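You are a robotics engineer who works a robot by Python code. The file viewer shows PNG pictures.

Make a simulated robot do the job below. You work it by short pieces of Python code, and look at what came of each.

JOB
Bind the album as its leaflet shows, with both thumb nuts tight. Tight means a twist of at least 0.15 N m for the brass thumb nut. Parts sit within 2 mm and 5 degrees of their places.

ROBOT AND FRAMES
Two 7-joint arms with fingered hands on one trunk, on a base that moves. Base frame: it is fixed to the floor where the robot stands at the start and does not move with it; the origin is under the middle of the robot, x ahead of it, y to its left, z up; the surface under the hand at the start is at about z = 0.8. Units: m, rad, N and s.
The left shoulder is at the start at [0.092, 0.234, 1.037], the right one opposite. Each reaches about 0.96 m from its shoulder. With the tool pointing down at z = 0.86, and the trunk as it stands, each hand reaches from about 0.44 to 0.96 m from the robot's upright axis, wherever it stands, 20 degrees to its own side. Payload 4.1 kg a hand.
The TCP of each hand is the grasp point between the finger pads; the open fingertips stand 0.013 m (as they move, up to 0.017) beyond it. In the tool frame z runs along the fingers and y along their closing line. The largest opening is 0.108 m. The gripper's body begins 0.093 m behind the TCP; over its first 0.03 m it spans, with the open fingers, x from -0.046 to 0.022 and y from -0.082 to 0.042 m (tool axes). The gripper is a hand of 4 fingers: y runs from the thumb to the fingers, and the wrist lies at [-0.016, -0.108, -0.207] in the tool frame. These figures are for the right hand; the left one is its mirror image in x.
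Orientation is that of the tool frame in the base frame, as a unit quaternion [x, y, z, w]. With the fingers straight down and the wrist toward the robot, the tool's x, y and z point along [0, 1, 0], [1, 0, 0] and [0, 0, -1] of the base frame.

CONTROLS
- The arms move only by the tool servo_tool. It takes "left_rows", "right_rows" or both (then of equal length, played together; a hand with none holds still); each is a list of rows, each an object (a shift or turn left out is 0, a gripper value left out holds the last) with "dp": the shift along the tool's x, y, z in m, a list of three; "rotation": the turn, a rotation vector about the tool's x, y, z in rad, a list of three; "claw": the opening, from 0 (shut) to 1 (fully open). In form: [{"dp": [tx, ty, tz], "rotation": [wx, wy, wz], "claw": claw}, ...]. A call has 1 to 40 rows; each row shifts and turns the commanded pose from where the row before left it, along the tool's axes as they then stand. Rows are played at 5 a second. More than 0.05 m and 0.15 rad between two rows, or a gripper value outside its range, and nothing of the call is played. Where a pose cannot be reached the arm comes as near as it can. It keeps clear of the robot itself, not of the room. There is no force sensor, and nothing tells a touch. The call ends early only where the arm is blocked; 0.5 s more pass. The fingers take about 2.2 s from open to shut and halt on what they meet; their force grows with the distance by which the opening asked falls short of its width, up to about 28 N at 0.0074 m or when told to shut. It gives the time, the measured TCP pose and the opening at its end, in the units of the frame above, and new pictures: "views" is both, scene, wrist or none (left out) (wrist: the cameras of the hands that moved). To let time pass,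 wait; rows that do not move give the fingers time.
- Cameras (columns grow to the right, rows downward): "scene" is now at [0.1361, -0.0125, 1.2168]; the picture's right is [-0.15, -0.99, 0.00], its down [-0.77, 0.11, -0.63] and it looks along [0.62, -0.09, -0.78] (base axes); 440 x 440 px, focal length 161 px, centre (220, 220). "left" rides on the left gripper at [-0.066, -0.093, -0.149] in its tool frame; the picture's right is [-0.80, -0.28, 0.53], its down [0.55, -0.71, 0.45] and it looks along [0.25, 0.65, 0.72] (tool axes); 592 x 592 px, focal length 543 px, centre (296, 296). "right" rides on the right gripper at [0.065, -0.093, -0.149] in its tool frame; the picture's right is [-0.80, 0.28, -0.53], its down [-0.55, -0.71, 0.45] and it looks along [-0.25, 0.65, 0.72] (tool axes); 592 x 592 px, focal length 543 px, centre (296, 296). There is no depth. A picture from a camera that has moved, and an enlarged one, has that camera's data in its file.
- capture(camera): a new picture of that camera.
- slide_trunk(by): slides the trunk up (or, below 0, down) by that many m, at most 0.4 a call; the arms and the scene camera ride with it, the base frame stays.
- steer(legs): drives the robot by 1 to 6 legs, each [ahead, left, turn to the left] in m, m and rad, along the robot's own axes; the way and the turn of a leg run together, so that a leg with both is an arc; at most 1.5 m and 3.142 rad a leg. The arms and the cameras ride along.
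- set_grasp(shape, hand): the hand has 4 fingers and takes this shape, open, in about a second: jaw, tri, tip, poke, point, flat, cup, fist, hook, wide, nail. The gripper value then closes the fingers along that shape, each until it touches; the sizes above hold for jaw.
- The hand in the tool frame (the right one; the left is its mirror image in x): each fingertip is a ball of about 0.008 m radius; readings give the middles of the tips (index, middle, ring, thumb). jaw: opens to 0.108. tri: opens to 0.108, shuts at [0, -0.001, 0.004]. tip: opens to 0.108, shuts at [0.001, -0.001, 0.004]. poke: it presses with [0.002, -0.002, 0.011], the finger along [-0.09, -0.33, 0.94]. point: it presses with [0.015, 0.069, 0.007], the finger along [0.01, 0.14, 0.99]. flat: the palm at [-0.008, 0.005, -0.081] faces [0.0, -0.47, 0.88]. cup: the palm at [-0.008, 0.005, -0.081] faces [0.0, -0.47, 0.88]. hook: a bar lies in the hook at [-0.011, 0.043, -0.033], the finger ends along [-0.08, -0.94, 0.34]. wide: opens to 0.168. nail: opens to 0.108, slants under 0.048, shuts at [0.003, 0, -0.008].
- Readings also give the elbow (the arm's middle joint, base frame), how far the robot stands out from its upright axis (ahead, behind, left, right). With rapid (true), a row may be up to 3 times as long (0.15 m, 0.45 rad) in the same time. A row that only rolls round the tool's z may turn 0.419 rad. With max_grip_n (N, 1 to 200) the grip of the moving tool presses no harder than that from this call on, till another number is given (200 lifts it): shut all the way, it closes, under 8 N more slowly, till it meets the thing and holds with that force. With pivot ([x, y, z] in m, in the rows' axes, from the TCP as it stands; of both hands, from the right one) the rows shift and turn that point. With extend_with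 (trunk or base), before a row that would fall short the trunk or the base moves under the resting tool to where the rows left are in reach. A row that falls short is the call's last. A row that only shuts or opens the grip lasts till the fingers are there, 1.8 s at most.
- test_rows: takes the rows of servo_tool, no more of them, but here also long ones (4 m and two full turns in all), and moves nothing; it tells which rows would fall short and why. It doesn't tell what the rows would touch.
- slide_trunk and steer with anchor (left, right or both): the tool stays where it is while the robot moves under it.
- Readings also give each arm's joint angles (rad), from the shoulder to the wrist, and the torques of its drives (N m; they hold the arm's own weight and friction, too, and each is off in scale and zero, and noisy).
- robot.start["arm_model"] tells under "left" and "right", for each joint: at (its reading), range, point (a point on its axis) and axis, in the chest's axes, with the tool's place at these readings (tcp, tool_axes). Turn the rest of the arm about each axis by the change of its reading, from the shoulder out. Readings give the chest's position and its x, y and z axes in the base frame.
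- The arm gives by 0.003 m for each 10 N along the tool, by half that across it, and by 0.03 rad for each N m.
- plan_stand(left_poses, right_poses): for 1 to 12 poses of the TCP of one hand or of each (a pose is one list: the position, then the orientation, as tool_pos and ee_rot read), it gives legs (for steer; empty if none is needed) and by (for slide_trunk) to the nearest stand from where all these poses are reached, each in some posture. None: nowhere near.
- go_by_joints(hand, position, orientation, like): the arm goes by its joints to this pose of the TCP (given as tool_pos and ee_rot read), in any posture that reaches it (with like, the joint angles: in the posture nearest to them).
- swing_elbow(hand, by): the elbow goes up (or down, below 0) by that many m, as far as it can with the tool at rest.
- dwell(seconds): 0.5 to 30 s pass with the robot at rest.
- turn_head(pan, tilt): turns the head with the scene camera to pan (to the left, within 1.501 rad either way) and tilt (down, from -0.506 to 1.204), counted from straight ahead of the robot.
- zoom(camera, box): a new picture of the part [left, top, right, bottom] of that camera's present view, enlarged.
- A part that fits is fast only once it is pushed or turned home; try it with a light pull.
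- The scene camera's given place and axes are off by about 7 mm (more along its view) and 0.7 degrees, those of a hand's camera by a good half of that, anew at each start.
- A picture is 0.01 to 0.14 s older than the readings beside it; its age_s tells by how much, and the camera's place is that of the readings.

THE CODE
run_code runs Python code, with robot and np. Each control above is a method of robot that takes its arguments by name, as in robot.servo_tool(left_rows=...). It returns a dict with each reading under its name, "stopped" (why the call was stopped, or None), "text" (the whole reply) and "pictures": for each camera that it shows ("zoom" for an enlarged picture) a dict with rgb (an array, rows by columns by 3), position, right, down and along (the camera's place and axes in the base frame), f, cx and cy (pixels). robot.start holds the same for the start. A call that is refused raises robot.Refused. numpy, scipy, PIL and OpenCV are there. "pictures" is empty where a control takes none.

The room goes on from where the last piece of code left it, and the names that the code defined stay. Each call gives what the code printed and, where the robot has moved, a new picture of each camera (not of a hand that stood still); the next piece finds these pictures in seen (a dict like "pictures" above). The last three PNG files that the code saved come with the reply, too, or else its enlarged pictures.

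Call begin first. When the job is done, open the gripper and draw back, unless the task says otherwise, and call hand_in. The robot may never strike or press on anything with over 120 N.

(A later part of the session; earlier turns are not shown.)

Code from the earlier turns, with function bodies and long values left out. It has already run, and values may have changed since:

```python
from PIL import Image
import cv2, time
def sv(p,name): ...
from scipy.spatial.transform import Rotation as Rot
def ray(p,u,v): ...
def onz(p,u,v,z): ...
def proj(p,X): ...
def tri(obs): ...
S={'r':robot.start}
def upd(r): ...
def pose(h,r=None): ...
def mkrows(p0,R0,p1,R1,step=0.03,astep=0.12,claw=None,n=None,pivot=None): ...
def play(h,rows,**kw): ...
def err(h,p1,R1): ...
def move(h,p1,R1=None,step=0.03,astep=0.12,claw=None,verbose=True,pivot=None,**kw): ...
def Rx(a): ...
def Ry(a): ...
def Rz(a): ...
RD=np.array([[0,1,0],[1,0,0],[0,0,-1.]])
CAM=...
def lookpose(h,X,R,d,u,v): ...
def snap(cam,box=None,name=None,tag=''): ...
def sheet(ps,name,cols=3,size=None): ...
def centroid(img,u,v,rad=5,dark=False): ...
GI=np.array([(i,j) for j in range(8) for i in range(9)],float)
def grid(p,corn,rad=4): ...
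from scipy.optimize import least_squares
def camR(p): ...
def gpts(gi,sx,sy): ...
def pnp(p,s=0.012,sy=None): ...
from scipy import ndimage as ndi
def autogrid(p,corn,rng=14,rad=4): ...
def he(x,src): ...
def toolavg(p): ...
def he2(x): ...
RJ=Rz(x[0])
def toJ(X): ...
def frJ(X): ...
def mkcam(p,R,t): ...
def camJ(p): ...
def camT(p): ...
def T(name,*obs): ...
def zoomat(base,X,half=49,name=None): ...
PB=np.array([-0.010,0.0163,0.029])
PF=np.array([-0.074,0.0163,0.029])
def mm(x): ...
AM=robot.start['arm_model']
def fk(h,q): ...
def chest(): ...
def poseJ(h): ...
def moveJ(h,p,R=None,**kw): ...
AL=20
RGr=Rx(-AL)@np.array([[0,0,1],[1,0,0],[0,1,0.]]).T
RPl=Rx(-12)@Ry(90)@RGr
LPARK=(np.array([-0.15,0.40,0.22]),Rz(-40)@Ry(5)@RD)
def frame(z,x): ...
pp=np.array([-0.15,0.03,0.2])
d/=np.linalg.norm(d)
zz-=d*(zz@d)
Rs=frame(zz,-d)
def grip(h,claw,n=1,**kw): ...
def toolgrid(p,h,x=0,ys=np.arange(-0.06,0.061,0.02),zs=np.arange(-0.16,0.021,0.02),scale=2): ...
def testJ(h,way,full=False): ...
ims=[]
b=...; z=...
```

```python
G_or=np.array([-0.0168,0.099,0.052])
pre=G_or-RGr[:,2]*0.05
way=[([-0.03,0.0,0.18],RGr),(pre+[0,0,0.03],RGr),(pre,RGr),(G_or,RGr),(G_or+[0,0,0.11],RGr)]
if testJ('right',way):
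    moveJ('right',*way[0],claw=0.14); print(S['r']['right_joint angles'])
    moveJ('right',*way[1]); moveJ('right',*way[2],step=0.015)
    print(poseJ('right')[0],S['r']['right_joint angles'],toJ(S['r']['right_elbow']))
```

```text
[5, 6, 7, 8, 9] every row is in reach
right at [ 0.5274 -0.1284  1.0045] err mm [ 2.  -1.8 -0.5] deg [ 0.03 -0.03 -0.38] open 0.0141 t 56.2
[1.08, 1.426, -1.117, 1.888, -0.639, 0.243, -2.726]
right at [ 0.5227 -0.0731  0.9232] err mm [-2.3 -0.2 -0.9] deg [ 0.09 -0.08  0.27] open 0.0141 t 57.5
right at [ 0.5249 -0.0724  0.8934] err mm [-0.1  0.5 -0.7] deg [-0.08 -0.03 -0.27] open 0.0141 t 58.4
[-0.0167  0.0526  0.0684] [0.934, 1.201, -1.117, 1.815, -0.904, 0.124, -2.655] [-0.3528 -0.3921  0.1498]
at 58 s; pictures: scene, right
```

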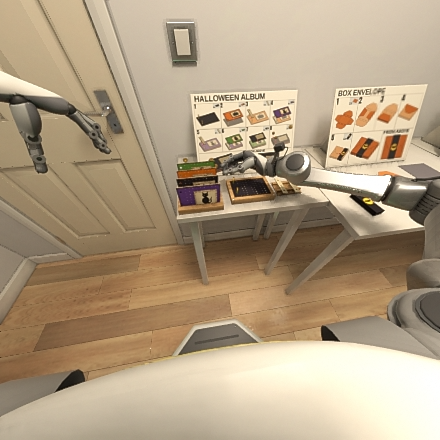

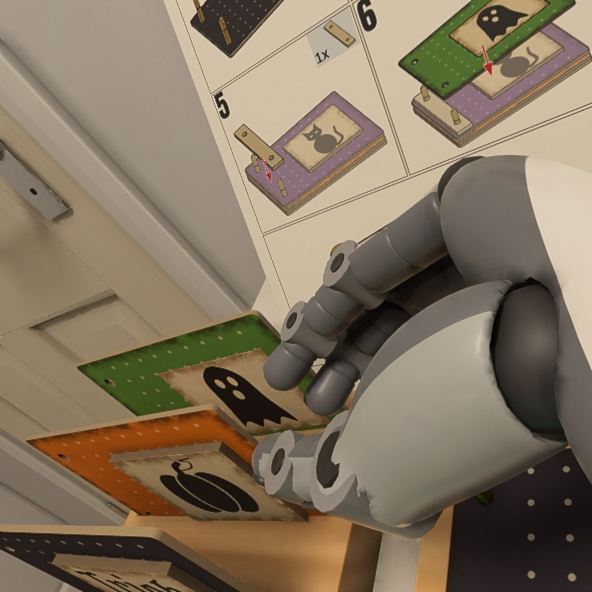

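```python
def lookJ(h,X,camp,u,v,roll=0):
    "tool pose (jig frame) that puts the camera at camp and X at pixel u,v, tool as near upright as can be, plus a roll"
    a=np.array([(u-296)/543,(v-296)/543,1]);a/=np.linalg.norm(a); at=CAM[h]['At']@a
    d=np.array(X,float)-camp; d/=np.linalg.norm(d)
    R=Rot.align_vectors([d,[0,0,-1]],[at,[0,0,1]],weights=[np.inf,1])[0].as_matrix()
    R=Rot.from_rotvec(d*np.radians(roll)).as_matrix()@R
    return np.array(camp)-R@CAM[h]['pt'],R
LO=lookJ('left',[-0.017,0.09,0.06],np.array([-0.017,0.30,0.32]),400,200)
print(LO, LO[0]+LO[1]@[0.016,-0.108,-0.207])
if testJ('left',[LO],True):
    moveJ('left',*LO)
    b=snap('left'); zoomat(b,[-0.017,0.075,0.06],80,'a.png')
```

```text
(array([0.0456, 0.2173, 0.1617]), array([[ 1.    ,  0.0032,  0.    ],
       [ 0.0032, -0.9957,  0.0929],
       [ 0.0003, -0.0929, -0.9957]])) [0.0613 0.3056 0.3778]
[2] every row is in reach
left fingertips at the last pose, as now bent (base frame): [[0.553, 0.042, 0.977], [0.571, 0.046, 0.977], [0.589, 0.05, 0.981], [0.536, 0.163, 0.991]]
left at [0.5466 0.102  0.9852] err mm [ 3.3 -0.8 -1.5] deg [ 0.   -0.11  0.26] open 0.1079 t 60.9
at 61 s; pictures: scene, left, a.png
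```

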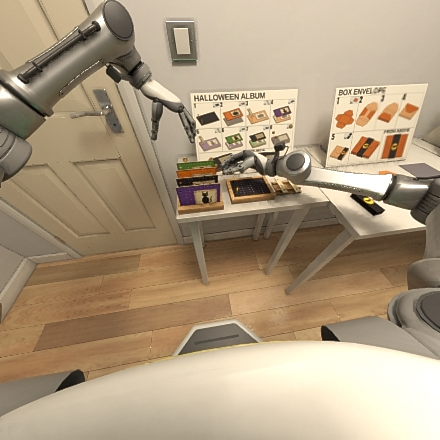

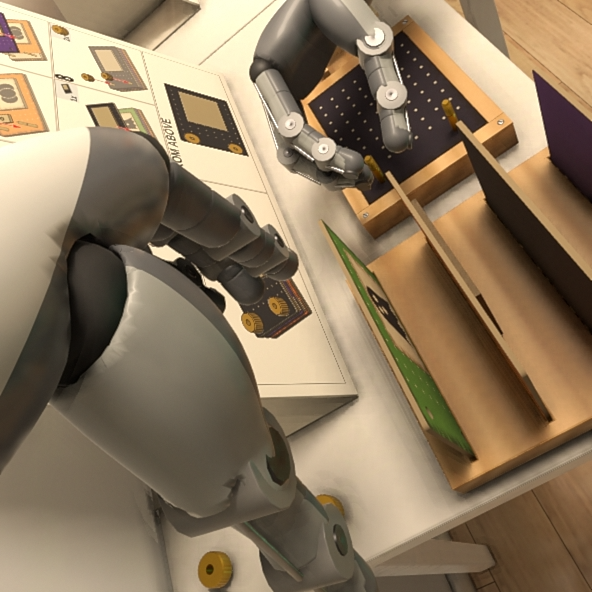

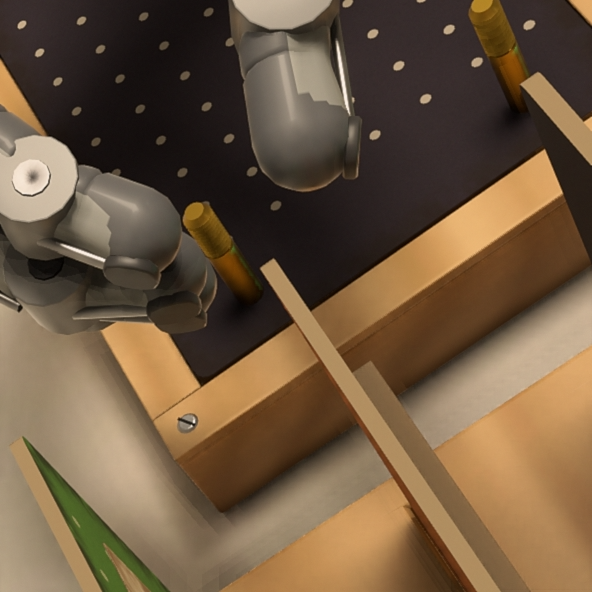

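```python
def rel(h,d=(0,0,0),rot=(0,0,0),step=0.01,astep=0.06,pivot=None,claw=None,n=None,verbose=True,**kw):
    "relative move in jig axes; rot is a rotation vector in degrees about pivot (jig point), default TCP"
    p0,R0_=pose(h); dR=Rot.from_rotvec(RJ@np.radians(rot)).as_matrix()
    pv=None if pivot is None else R0_.T@(frJ(np.array(pivot,float))-p0)
    R1=dR@R0_; p1=p0+RJ@np.array(d,float)
    if pv is not None: p1=p1+R0_@pv-R1@pv
    r=play(h,mkrows(p0,R0_,p1,R1,step,astep,claw,n,pv),**kw)
    if verbose:
        e=err(h,p1,R1); print(h,'J',mm(poseJ(h)[0]),'err',np.round(RJ.T@e[0],1),np.round(RJ.T@e[1],2),'open',r[h+'_opening'],'t',r['time'])
    return r
rel('right',RGr[:,2]*0.03,step=0.008)
b=snap('left'); z1=zoomat(b,[-0.017,0.085,0.06],80)
rel('right',RGr[:,2]*0.02,step=0.005)
b=snap('left'); z2=zoomat(b,[-0.017,0.085,0.06],80)
sheet([z1,z2],'a.png')
```

```text
right J [-16.38  81.31  59.54] err [0.8 0.9 1. ] [0. 0. 0.] open 0.0141 t 62.7
right J [-17.34 100.49  53.24] err [-1.   0.4  0.5] [ 0.13  0.1  -0.02] open 0.0141 t 64.0
at 64 s; pictures: scene, right, a.png
```

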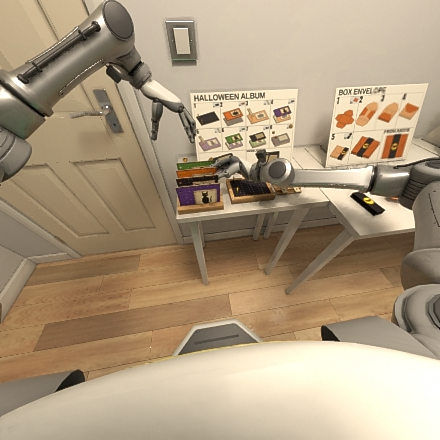

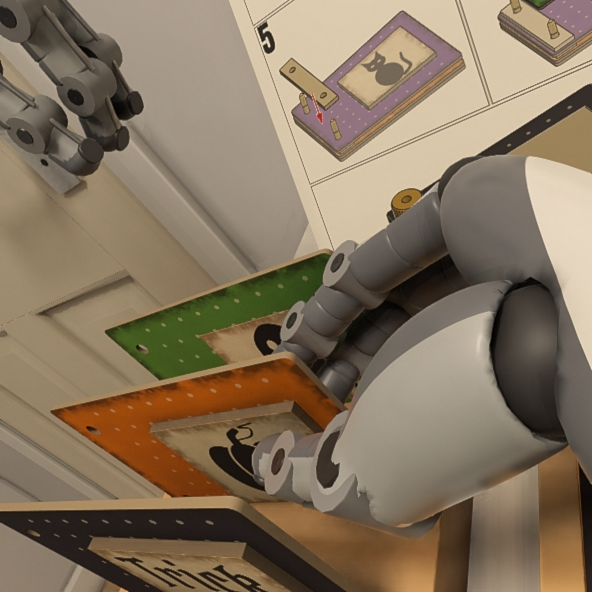

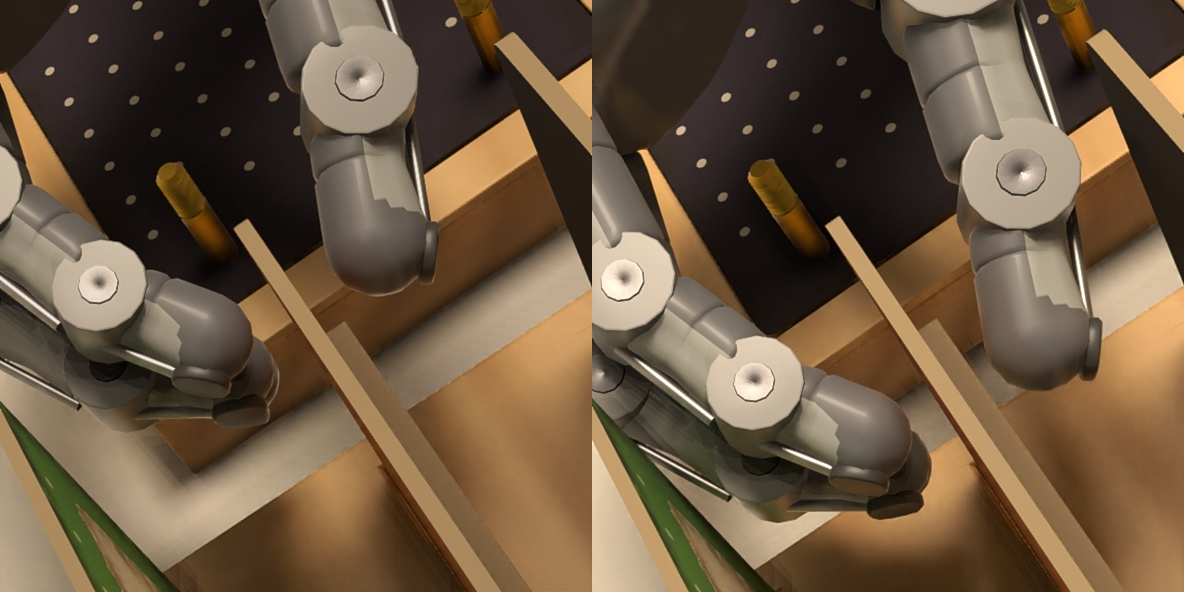

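```python
grip('right',0.0)
b=snap('left'); z1=zoomat(b,[-0.017,0.095,0.06],80)
print(mm(poseJ('right')[0]))
rel('right',[0,0,0.03],step=0.004)
print(S['r']['right_fingertips'])
z2=snap('left')
sheet([z1,z2],'a.png')
```

```text
right opening 0.001 [[0.0102, 0.0079, 0.0046], [-0.0099, 0.0089, 0.0037], [-0.0276, 0.008, 0.0013], [0.0018, -0.0079, 0.0024]]
[-16.8  100.55  53.14]
right J [-17.25  99.64  81.94] err [-0.4 -0.9 -1.2] [-0.07  0.35 -0.06] open 0.0018 t 67.8
[[0.0056, 0.0109, 0.0042], [-0.0109, 0.0077, 0.0044], [-0.0286, 0.0054, -0.0014], [0.0008, -0.007, 0.0037]]
at 68 s; pictures: scene, right, a.png
```

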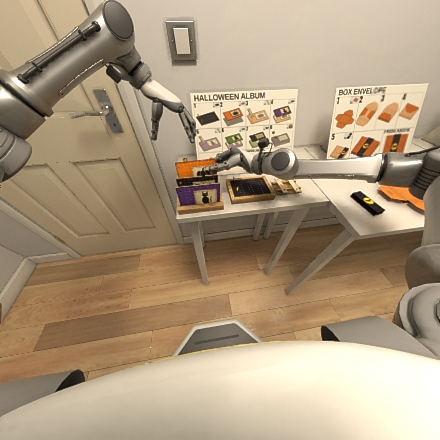

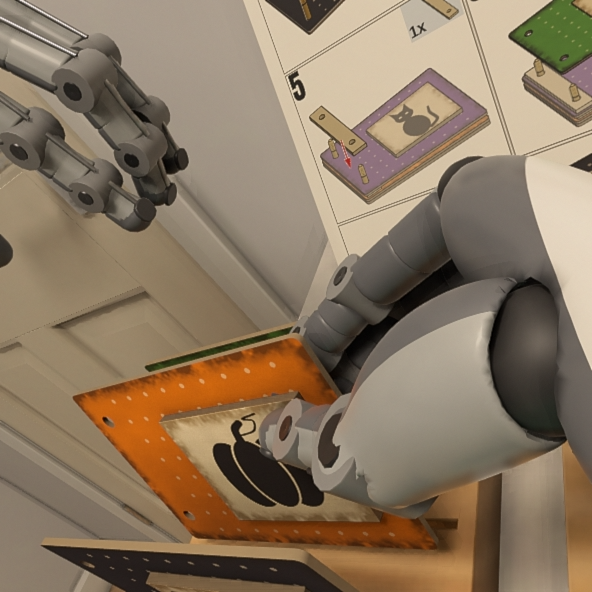

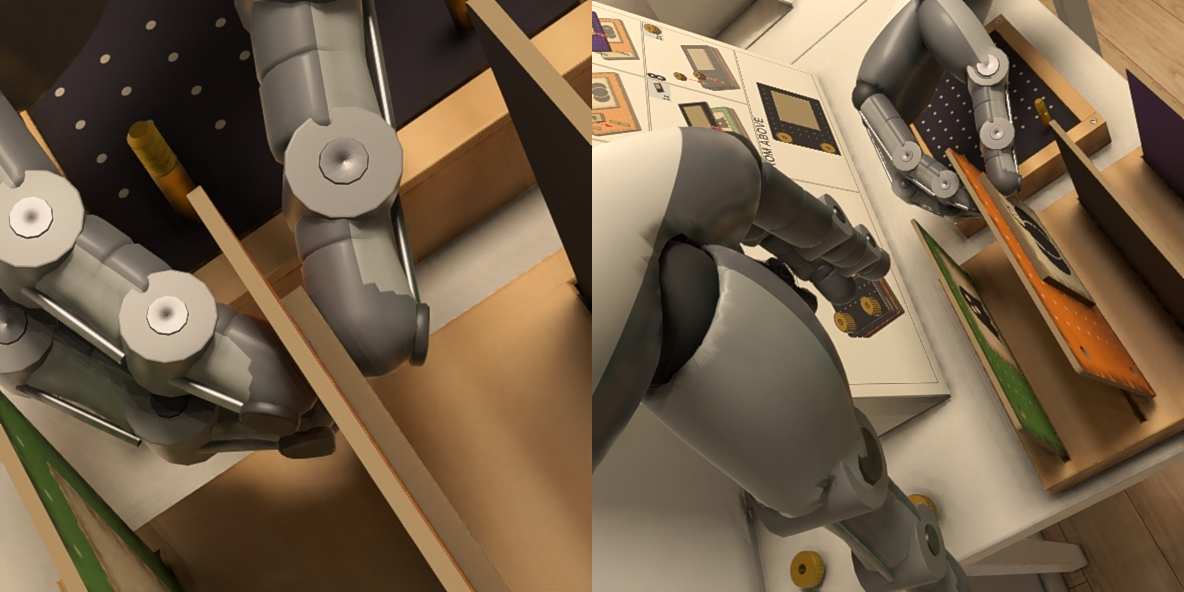

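```python
a1=snap('right')
moveJ('left',[-0.05,0.38,0.25],Rz(-60)@Ry(5)@RD)
print(S['r']['right_fingertips'])
a2=snap('right')
rel('right',[0,0,0.09],step=0.01)
print(S['r']['right_fingertips'])
a3=snap('right')
sheet([a1,a2,a3],'a.png')
```

```text
left at [0.4073 0.2368 1.0787] err mm [-2.1  1.   3.7] deg [ 0.16  0.12 -0.13] open 0.1079 t 69.9
[[0.0056, 0.0109, 0.0042], [-0.0109, 0.0077, 0.0044], [-0.0286, 0.0054, -0.0014], [0.0008, -0.007, 0.0037]]
right J [-17.09 100.63 172.84] err [0.2 0.5 0.3] [0. 0. 0.] open 0.0023 t 72.9
[[0.0056, 0.0109, 0.0042], [-0.0103, 0.0084, 0.0045], [-0.0277, 0.0053, -0.0007], [0.0008, -0.007, 0.0037]]
at 73 s; pictures: scene, right, left, a.png
```

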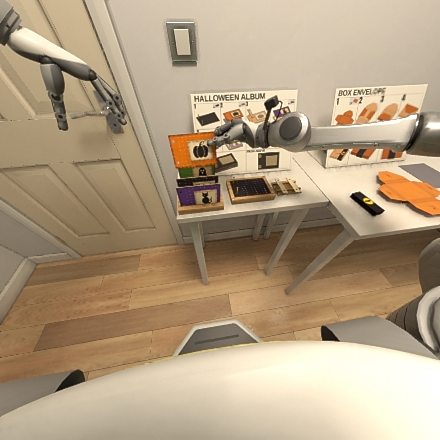

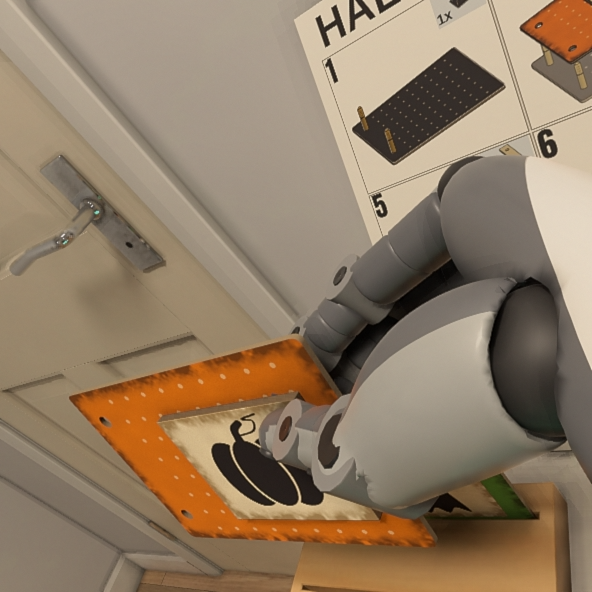

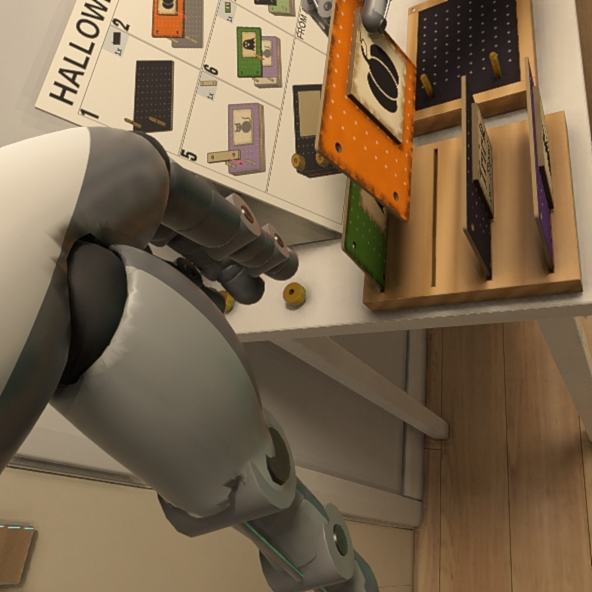

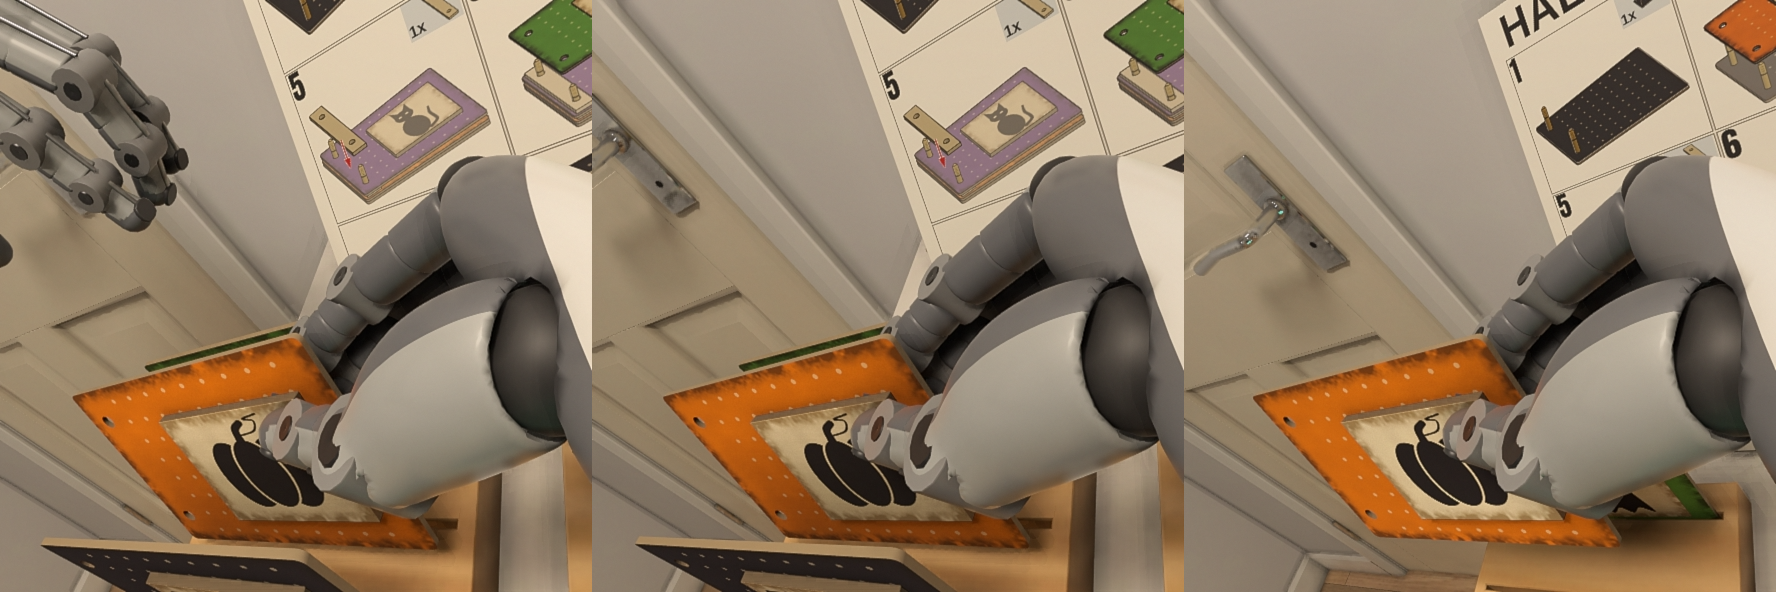

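```python
Rp0=Rx(-6)@Ry(82)@RGr
way=[([-0.04,-0.09,0.18],RGr),([-0.03,-0.095,0.14],Rp0),([-0.02,-0.098,0.09],Rp0)]
if testJ('right',way):
    moveJ('right',*way[0],step=0.015); moveJ('right',*way[1],astep=0.06); moveJ('right',*way[2],step=0.01)
print(S['r']['right_fingertips'],S['r']['right_joint angles'])
b=snap('right'); zr=snap('right',[40,300,336,592],'a.png')
LP=lookJ('left',[-0.042,0.016,0.03],np.array([-0.20,0.16,0.30]),420,200); print(LP)
testJ('left',[LP],True)
```

```text
[1, 4, 5] every row is in reach
right at [ 0.5402 -0.2159  1.0039] err mm [ 1.6  0.3 -1.1] deg [-0.08  0.01 -0.05] open 0.0023 t 76.0
right at [ 0.5481 -0.22    0.9677] err mm [-1.5 -1.5  2.7] deg [0.16 0.32 0.2 ] open 0.0024 t 81.5
right at [ 0.561  -0.2198  0.914 ] err mm [ 1. -1. -1.] deg [-0.4   0.29 -0.18] open 0.0024 t 83.2
[[0.0056, 0.0109, 0.0042], [-0.0113, 0.0081, 0.0038], [-0.0281, 0.0046, -0.0001], [0.0011, -0.0064, 0.0034]] [1.25, 1.171, -1.248, 1.119, -0.719, 1.56, -1.817]
(array([-0.0948,  0.1542,  0.1428]), array([[ 0.64  ,  0.7659, -0.0613],
       [ 0.7684, -0.6376,  0.0559],
       [ 0.0037, -0.0829, -0.9966]]))
[2] every row is in reach
left fingertips at the last pose, as now bent (base frame): [[0.476, -0.027, 0.958], [0.485, -0.01, 0.958], [0.492, 0.006, 0.962], [0.372, 0.038, 0.97]]
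at 83 s; pictures: scene, right, a.png
```

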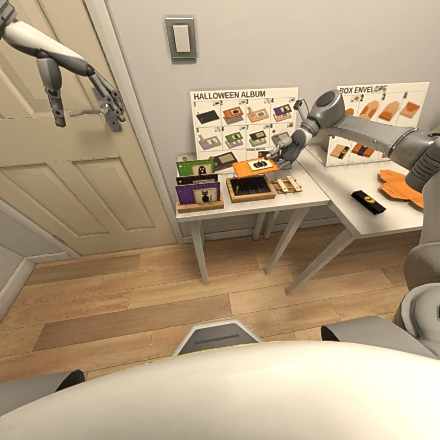

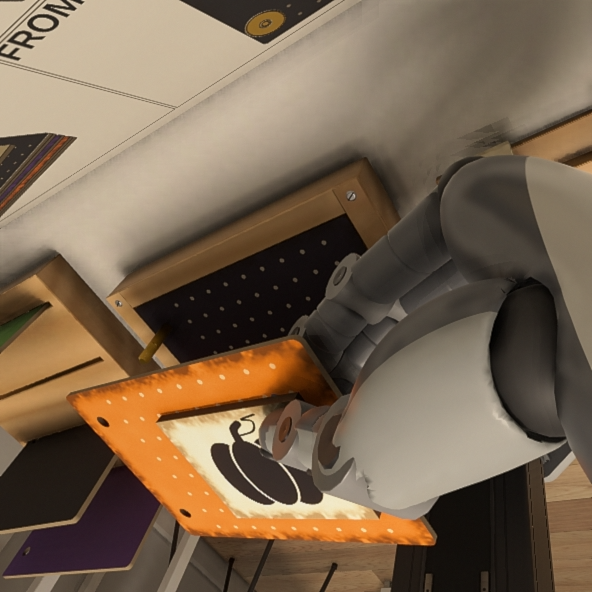

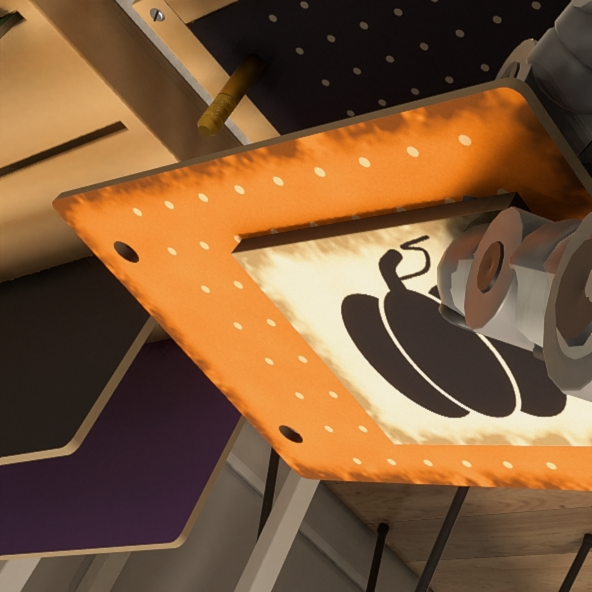

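```python
moveJ('left',[-0.10,0.28,0.22],LP[1]); moveJ('left',*LP)
PM=np.array([(i<2 or j in (0,7)) for i,j in GI]); PD=gpts(GI[PM],0.012,0.012); AD=gpts(GI,0.012,0.012)
HB=np.array([-0.010,0.016,0]);HF=np.array([-0.074,0.016,0])
def dotimg(p,dpx):
    g=p['rgb'][:,:,2].astype(np.float32)*0.6+p['rgb'][:,:,1].astype(np.float32)*0.4
    k=int(dpx*2.2)|1
    return cv2.morphologyEx(cv2.GaussianBlur(g,(0,0),max(0.6,dpx/8)),cv2.MORPH_TOPHAT,cv2.getStructuringElement(cv2.MORPH_ELLIPSE,(k,k)))
def blobs(p,dpx,thr=18):
    t=dotimg(p,dpx); mx=ndi.maximum_filter(t,size=int(dpx*2)|1)
    lab,n=ndi.label((t>thr)&(t>0.5*mx)); out=[]
    for i,sl in enumerate(ndi.find_objects(lab),1):
        m=lab[sl]==i; A=m.sum()
        if A<0.12*dpx**2 or A>1.6*dpx**2 or max(m.shape)>1.8*dpx+1: continue
        w=t[sl]*m; yy,xx=np.mgrid[sl]; out.append([(w*xx).sum()/w.sum()+.5,(w*yy).sum()/w.sum()+.5])
    return np.array(out)
from scipy.spatial import cKDTree
def fitpose(c,X,uv,R,t):
    f=lambda x:(proj(c,X@(Rot.from_rotvec(x[:3]).as_matrix()@R).T+t+x[3:])-uv).ravel()
    s=least_squares(f,np.zeros(6),loss='soft_l1',f_scale=0.4)
    return Rot.from_rotvec(s.x[:3]).as_matrix()@R,t+s.x[3:],np.linalg.norm(s.fun.reshape(-1,2),axis=1)
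def fitdots(c,R,t,X=PD,rng=0.006,name=None):
    dist=np.linalg.norm(t+R@[-0.042,-0.04,0]-c['position']); s=c['f']/dist; dpx=0.0024*s
    B=blobs(c,dpx); tr=cKDTree(B); q=proj(c,X@R.T+t); rr=rng*s
    sh=np.array([(a,b) for a in np.arange(-rr,rr+.1,dpx/3) for b in np.arange(-rr,rr+.1,dpx/3)])
    sc_=[np.exp(-(tr.query(q+x)[0]/(0.0025*s))**2).sum() for x in sh]; x=sh[int(np.argmax(sc_))]
    d,i=tr.query(q+x); ok=d<0.003*s
    for tol in (0.002,0.001,0.0005):
        R,t,e=fitpose(c,X[ok],B[i[ok]],R,t); q=proj(c,X@R.T+t); d,i=tr.query(q); ok=d<max(tol*s,0.7)
    R,t,e=fitpose(c,X[ok],B[i[ok]],R,t)
    if name:
        im=c['rgb'].copy()
        for (u,v),o in zip(proj(c,X@R.T+t),ok): cv2.circle(im,(int(u),int(v)),int(dpx)+1,(0,255,0) if o else (255,0,0),1)
        for H in (HB,HF): u,v=proj(c,R@H+t); cv2.drawMarker(im,(int(u),int(v)),(0,255,255),cv2.MARKER_CROSS,12,1)
        for H in (PB,PF): u,v=proj(c,H); cv2.drawMarker(im,(int(u),int(v)),(255,0,255),cv2.MARKER_TILTED_CROSS,12,1)
        c['dbg']=im
        if isinstance(name,str): Image.fromarray(im).save(name)
    return R,t,ok.sum(),np.sqrt((e**2).mean())
PB=np.array([-0.010,0.016,0.029]);PF=np.array([-0.074,0.016,0.029])
def show(R,t,lbl=''): print(lbl,'HB',mm(R@HB+t),'HF',mm(R@HF+t),'rpy',np.round(Rot.from_matrix(R).as_euler('xyz',degrees=True),2))
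# first guess from hand-picked dots in the right camera
c=camJ(zr); X=gpts(np.array([[0,0],[8,0],[0,7],[5,7.]]),.012,.012); uv=np.array([[137.5,212],[465,140],[356,461],[552,466.]])
tp,tR=poseJ('right')
R,t,e=fitpose(c,X,uv,np.eye(3),tp+[0.018,0.095,0]); print(e); show(R,t)
R,t,n,e=fitdots(c,R,t,name=True); show(R,t,'right'); print(n,e)
b=snap('left'); z=zoomat(b,[-0.042,-0.03,0.07],150); cl=camJ(z)
R2,t2,n,e=fitdots(cl,R,t,name=True); show(R2,t2,'left'); print(n,e)
sheet([c['dbg'],cl['dbg']],'a.png')
```

```text
left at [0.3878 0.1261 1.0455] err mm [ 1.3 -0.3  0.5] deg [ 0.27  0.21 -0.06] open 0.1079 t 84.6
left at [0.4242 0.0051 0.967 ] err mm [ 0.7 -1.  -0.7] deg [-0.05 -0.13 -0.06] open 0.1079 t 86.3
[0.215  0.1202 1.1929 0.489 ]
 HB [-10.51  10.09  72.7 ] HF [-74.42   9.81  76.21] rpy [-6.85  3.15  0.26]
right HB [-10.66  10.26  72.58] HF [-74.56   9.95  76.1 ] rpy [-6.86  3.16  0.28]
27 0.1105673909619104
left HB [-10.99  10.65  72.42] HF [-74.9   10.52  75.77] rpy [-6.86  3.    0.11]
26 0.08875868656649687
at 86 s; pictures: scene, left, a.png
```

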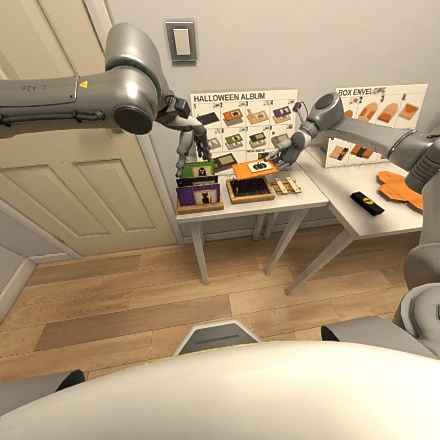

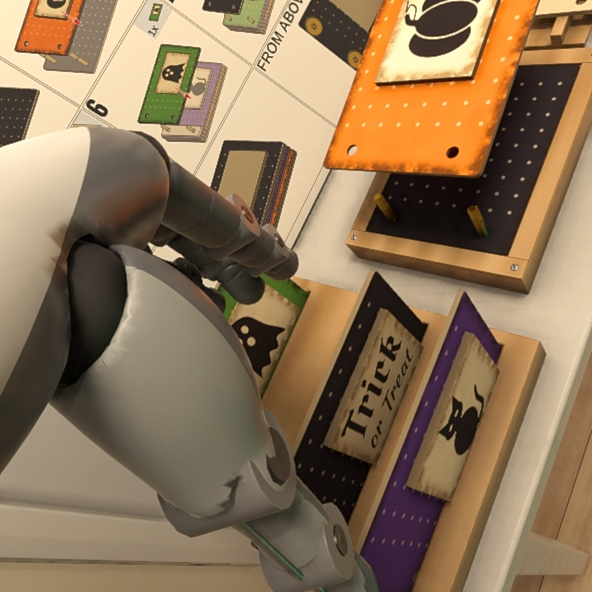

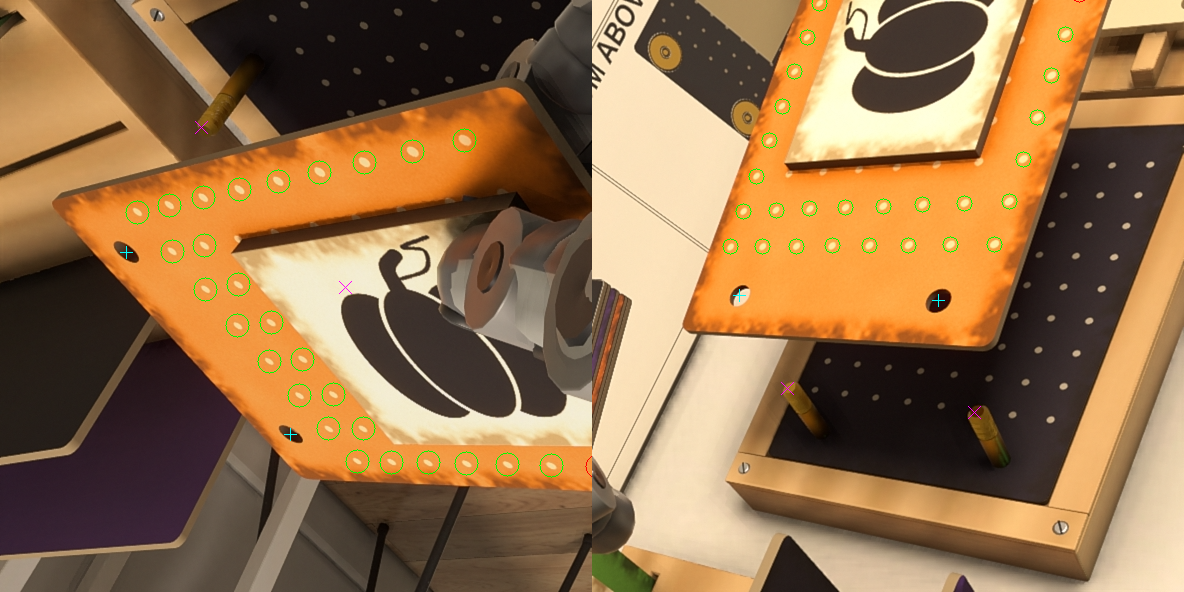

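```python
def recam(c,R,t):
    "c saw the jig at pose (R,t); return the camera in the true jig frame"
    return mkcam(c,R.T@np.array([c['right'],c['down'],c['along']]).T,R.T@(c['position']-t))
Rg,tg,n,e=fitdots(cl,np.eye(3),np.zeros(3),X=AD[(GI[:,1]>=5)|(GI[:,0]<=1)],rng=0.002); show(Rg,tg,'jig'); print(n,e)
clx=recam(cl,Rg,tg)
SCR=np.array([[-0.09853,0.03452,0],[0.01435,0.03454,0],[-0.09853,-0.1185,0],[0.01435,-0.1185,0]])
print(proj(clx,SCR),proj(clx,np.array([PB,PF])))
def screw(c,X,rad=0.004):
    "centre of the grey screw head on the orange wood"
    u,v=proj(c,X); s=c['f']/np.linalg.norm(X-c['position']); r=int(rad*s)+2; u0,v0=int(u),int(v)
    if min(u0,v0)<r or max(u0,v0)>=c['rgb'].shape[0]-r: return None
    w=c['rgb'][v0-r:v0+r+1,u0-r:u0+r+1].astype(float); sat=(w[...,0]-w[...,2])/(w[...,0]+15)
    bg=np.median(sat); m=ndi.binary_fill_holes(ndi.binary_closing(sat<bg*0.62,iterations=1))
    lab,n=ndi.label(m)
    if n==0 or bg<0.25: return None
    k=np.argmax(ndi.sum(m,lab,range(1,n+1)))+1; A=(lab==k).sum()/s**2*1e6
    if not 6<A<22: return None
    yy,xx=np.nonzero(lab==k); return np.array([u0-r+xx.mean()+.5,v0-r+yy.mean()+.5])
print([screw(clx,X) for X in SCR])
def lock(c,verbose=True):
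    "correct a camera's pose by the screws it sees"
    o=[(X,screw(c,X)) for X in SCR]; o=[(X,u) for X,u in o if u is not None]
    if not o: print('no screws'); return c
    X=np.array([a for a,b in o]);uv=np.array([b for a,b in o]); Rc=np.array([c['right'],c['down'],c['along']]).T
    mk=lambda x:mkcam(c,Rot.from_rotvec(x[:3]).as_matrix()@Rc,c['position']+x[3:])
    s=c['f']/np.linalg.norm(X[0]-c['position'])
    so=least_squares(lambda x:np.r_[(proj(mk(x),X)-uv).ravel()/s/0.0001,x[:3]/0.0012,x[3:]/0.0006],np.zeros(6),x_scale=1e-3)
    if verbose: print('screws',len(o),'corr',mm(so.x[3:]),'res',np.round(so.fun[:-6]*0.1,2))
    return mk(so.x)
cl2=lock(cl); R2,t2,n,e=fitdots(cl2,R,t); show(R2,t2,'locked');R2,t2,n,e=fitdots(clx,R,t); show(R2,t2,'exact')
PG={}
def setpage(R,t):
    tp,tR=poseJ('right'); PG['R']=tR.T@R; PG['t']=tR.T@(t-tp); PG['RJ']=R; PG['tJ']=t
def pagenow():
    tp,tR=poseJ('right'); return tR@PG['R'],tp+tR@PG['t']
setpage(R2,t2)
HM=(HB+HF)/2
def pageto(zh,tilt,dxy=(0,0),**kw):
    "move so the holes' top centres are at height zh over the posts' axes, page tilted by tilt; thickness centred"
    R,t=PG['RJ'],PG['tJ']; Rt=Rx(-tilt); mid=HM+[0,0,-0.00125]
    cur=R@mid+t; tgt=np.array([HM[0]+dxy[0],HM[1]+dxy[1],zh-0.00125]); dR=Rt@R.T
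    r=rel('right',tgt-cur,np.degrees(Rot.from_matrix(dR).as_rotvec()),pivot=cur,**kw)
    PG['RJ'],PG['tJ']=Rt,tgt-Rt@mid
    return r
def obs(name='a.png',X=PD,half=150):
    R,t=pagenow()
    b=snap('left'); z=zoomat(b,[-0.042,-0.025,0.03],half); c=lock(camJ(z))
    R2,t2,n,e=fitdots(c,R,t,X=X,name=True,rng=0.004); show(R2,t2,'left '); print('   dots',n,round(e,2))
    zr=snap('right',[40,300,332,592]); cr=camJ(zr)
    try:
        R3,t3,n3,e3=fitdots(cr,R,t,X=X,name=True,rng=0.004); show(R3,t3,'right'); 
    except Exception as ex: print(ex); cr['dbg']=cr['rgb']
    setpage(R2,t2)
    z2=zoomat(b,[-0.042,0.016,0.025],85)
    sheet([c['dbg'],z2,cr['dbg']],name)
pageto(0.038,10,step=0.006)
obs()
```

```text
jig HB [-10.55  15.55  -0.29] HF [-74.55  15.66  -0.29] rpy [ 0.12 -0.   -0.09]
36 0.07845759479664827
[[468.4644 527.4404]
 [152.0029 468.1345]
 [628.6923 106.4472]
 [307.327  121.8193]] [[197.9673 387.9333]
 [385.3455 411.8812]]
[array([469.1033, 527.7975]), array([152.25  , 468.3906]), None, None]
screws 2 corr [0.53 0.09 0.08] res [-0.01 -0.04 -0.    0.05]
locked HB [-10.24  10.93  72.56] HF [-74.15  10.75  75.89] rpy [-6.86  2.98  0.16]
exact HB [-10.43  11.25  72.72] HF [-74.34  11.02  76.07] rpy [-6.98  3.    0.2 ]
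right J [-19.89 -92.    58.84] err [-0.4 -0.1 -0.4] [-0.05 -0.29  0.51] open 0.0024 t 88.7
screws 2 corr [0.53 0.22 0.18] res [-0.   -0.03 -0.02  0.03]
left  HB [-9.04 16.48 37.18] HF [-73.04  16.32  36.98] rpy [-9.81 -0.17  0.15]
   dots 30 0.1
right HB [-10.34  16.15  37.1 ] HF [-74.34  15.87  36.86] rpy [-9.92 -0.22  0.26]
at 89 s; pictures: scene, right, a.png
```

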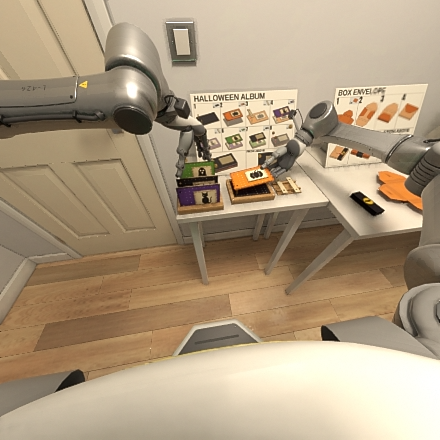

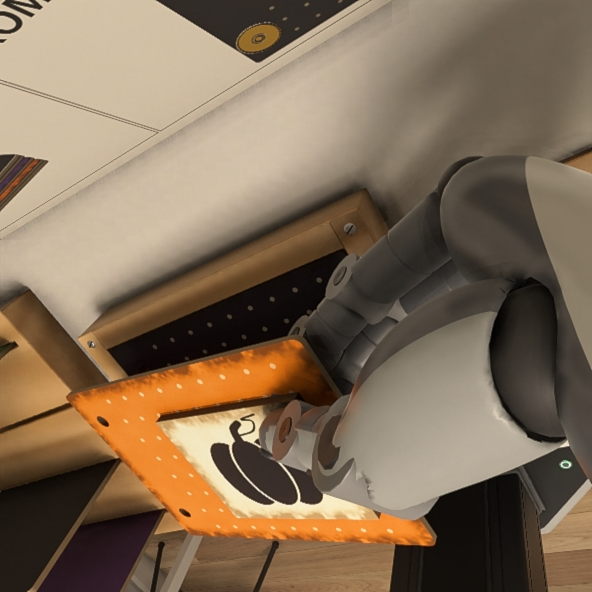

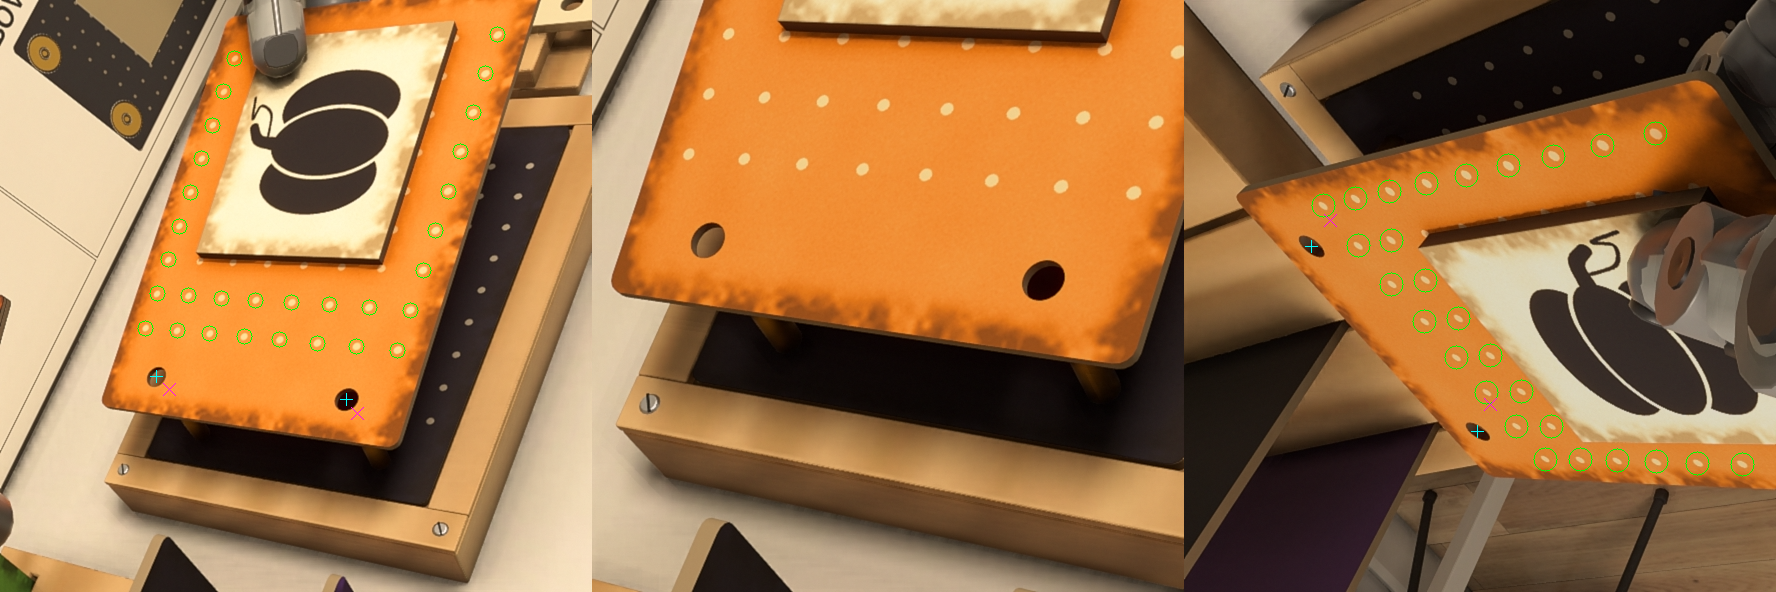

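```python
SCR[0]=onz(clx,469.1,527.8,0.0);SCR[1]=onz(clx,152.25,468.39,0.0); print(mm(SCR))
pageto(0.0325,10,step=0.002)
obs()
```

```text
[[ -98.74   34.59    0.  ]
 [  14.2    34.62    0.  ]
 [ -98.53 -118.5     0.  ]
 [  14.35 -118.5     0.  ]]
right J [-21.49 -92.2   53.84] err [-0.4 -0.  -0.7] [ 0.33 -0.13 -0.46] open 0.0024 t 89.8
screws 2 corr [0.18 0.14 0.43] res [ 0.03 -0.04 -0.05  0.05]
left  HB [-10.01  16.    33.37] HF [-74.01  16.35  33.19] rpy [-9.74 -0.16 -0.32]
   dots 30 0.1
right HB [-10.02  16.05  32.43] HF [-74.02  16.34  32.24] rpy [-9.82 -0.18 -0.26]
at 90 s; pictures: scene, right, a.png
```

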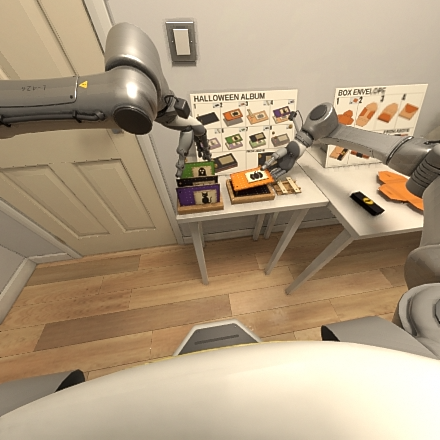

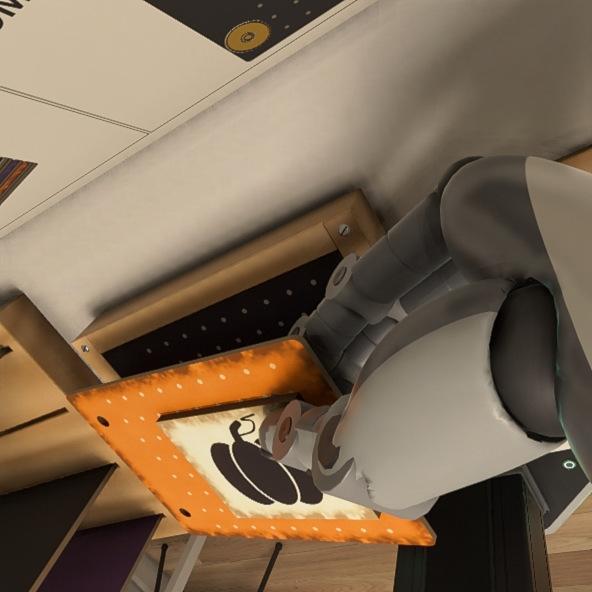

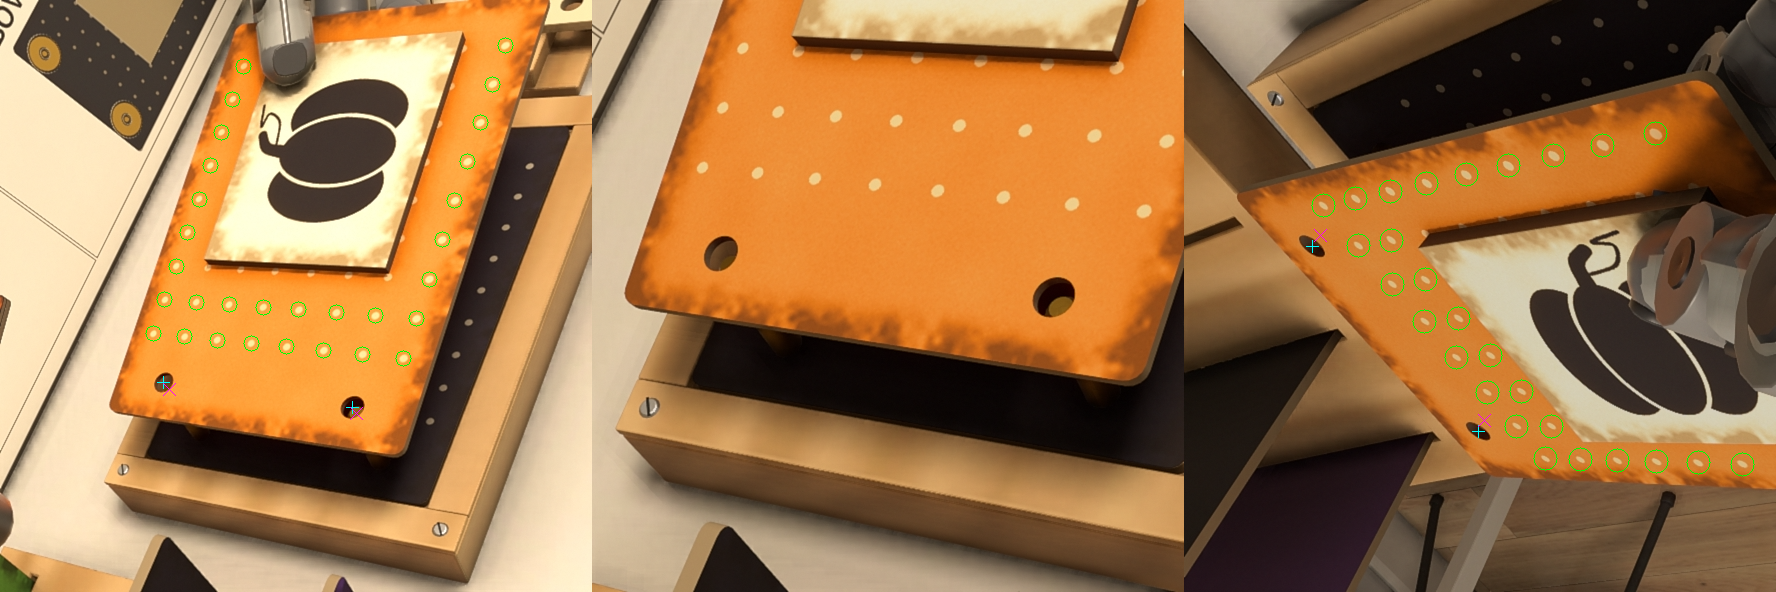

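```python
HP=np.array([[-0.010,0.018,0.010],[-0.010,0.034,-0.004],[-0.010,0.043,-0.017],[-0.010,0.051,-0.031],[-0.028,0.032,-0.009],[-0.028,0.040,-0.022],[-0.028,0.047,-0.037],[-0.01,0.047,-0.085],[-0.035,0.045,-0.09]])
def handpts(dy=0):
    tp,tR=poseJ('right'); print(mm((HP+[0,dy,0])@tR.T+tp).round(0).tolist())
handpts()
pageto(0.026,11,step=0.001)
obs(); handpts()
```

```text
[[-31.0, -89.0, 33.0], [-23.0, -105.0, 21.0], [-17.0, -118.0, 15.0], [-11.0, -132.0, 10.0], [-39.0, -115.0, 21.0], [-33.0, -129.0, 16.0], [-27.0, -144.0, 13.0], [5.0, -182.0, 25.0], [-17.0, -195.0, 25.0]]
right J [-20.35 -92.18  49.84] err [ 0.5 -0.6  1. ] [-0.13  0.4   0.3 ] open 0.0024 t 91.5
screws 2 corr [ 0.55 -0.01  0.43] res [ 0.01 -0.04 -0.03  0.04]
left  HB [-10.91  16.37  25.94] HF [-74.91  16.31  26.26] rpy [-11.13   0.29   0.05]
   dots 30 0.11
right HB [-10.88  16.16  25.05] HF [-74.88  16.01  25.42] rpy [-11.25   0.34   0.14]
[[-30.0, -90.0, 29.0], [-22.0, -106.0, 17.0], [-16.0, -119.0, 11.0], [-10.0, -133.0, 7.0], [-37.0, -116.0, 18.0], [-32.0, -130.0, 13.0], [-25.0, -145.0, 10.0], [7.0, -182.0, 23.0], [-15.0, -195.0, 24.0]]
at 92 s; pictures: scene, right, a.png
```

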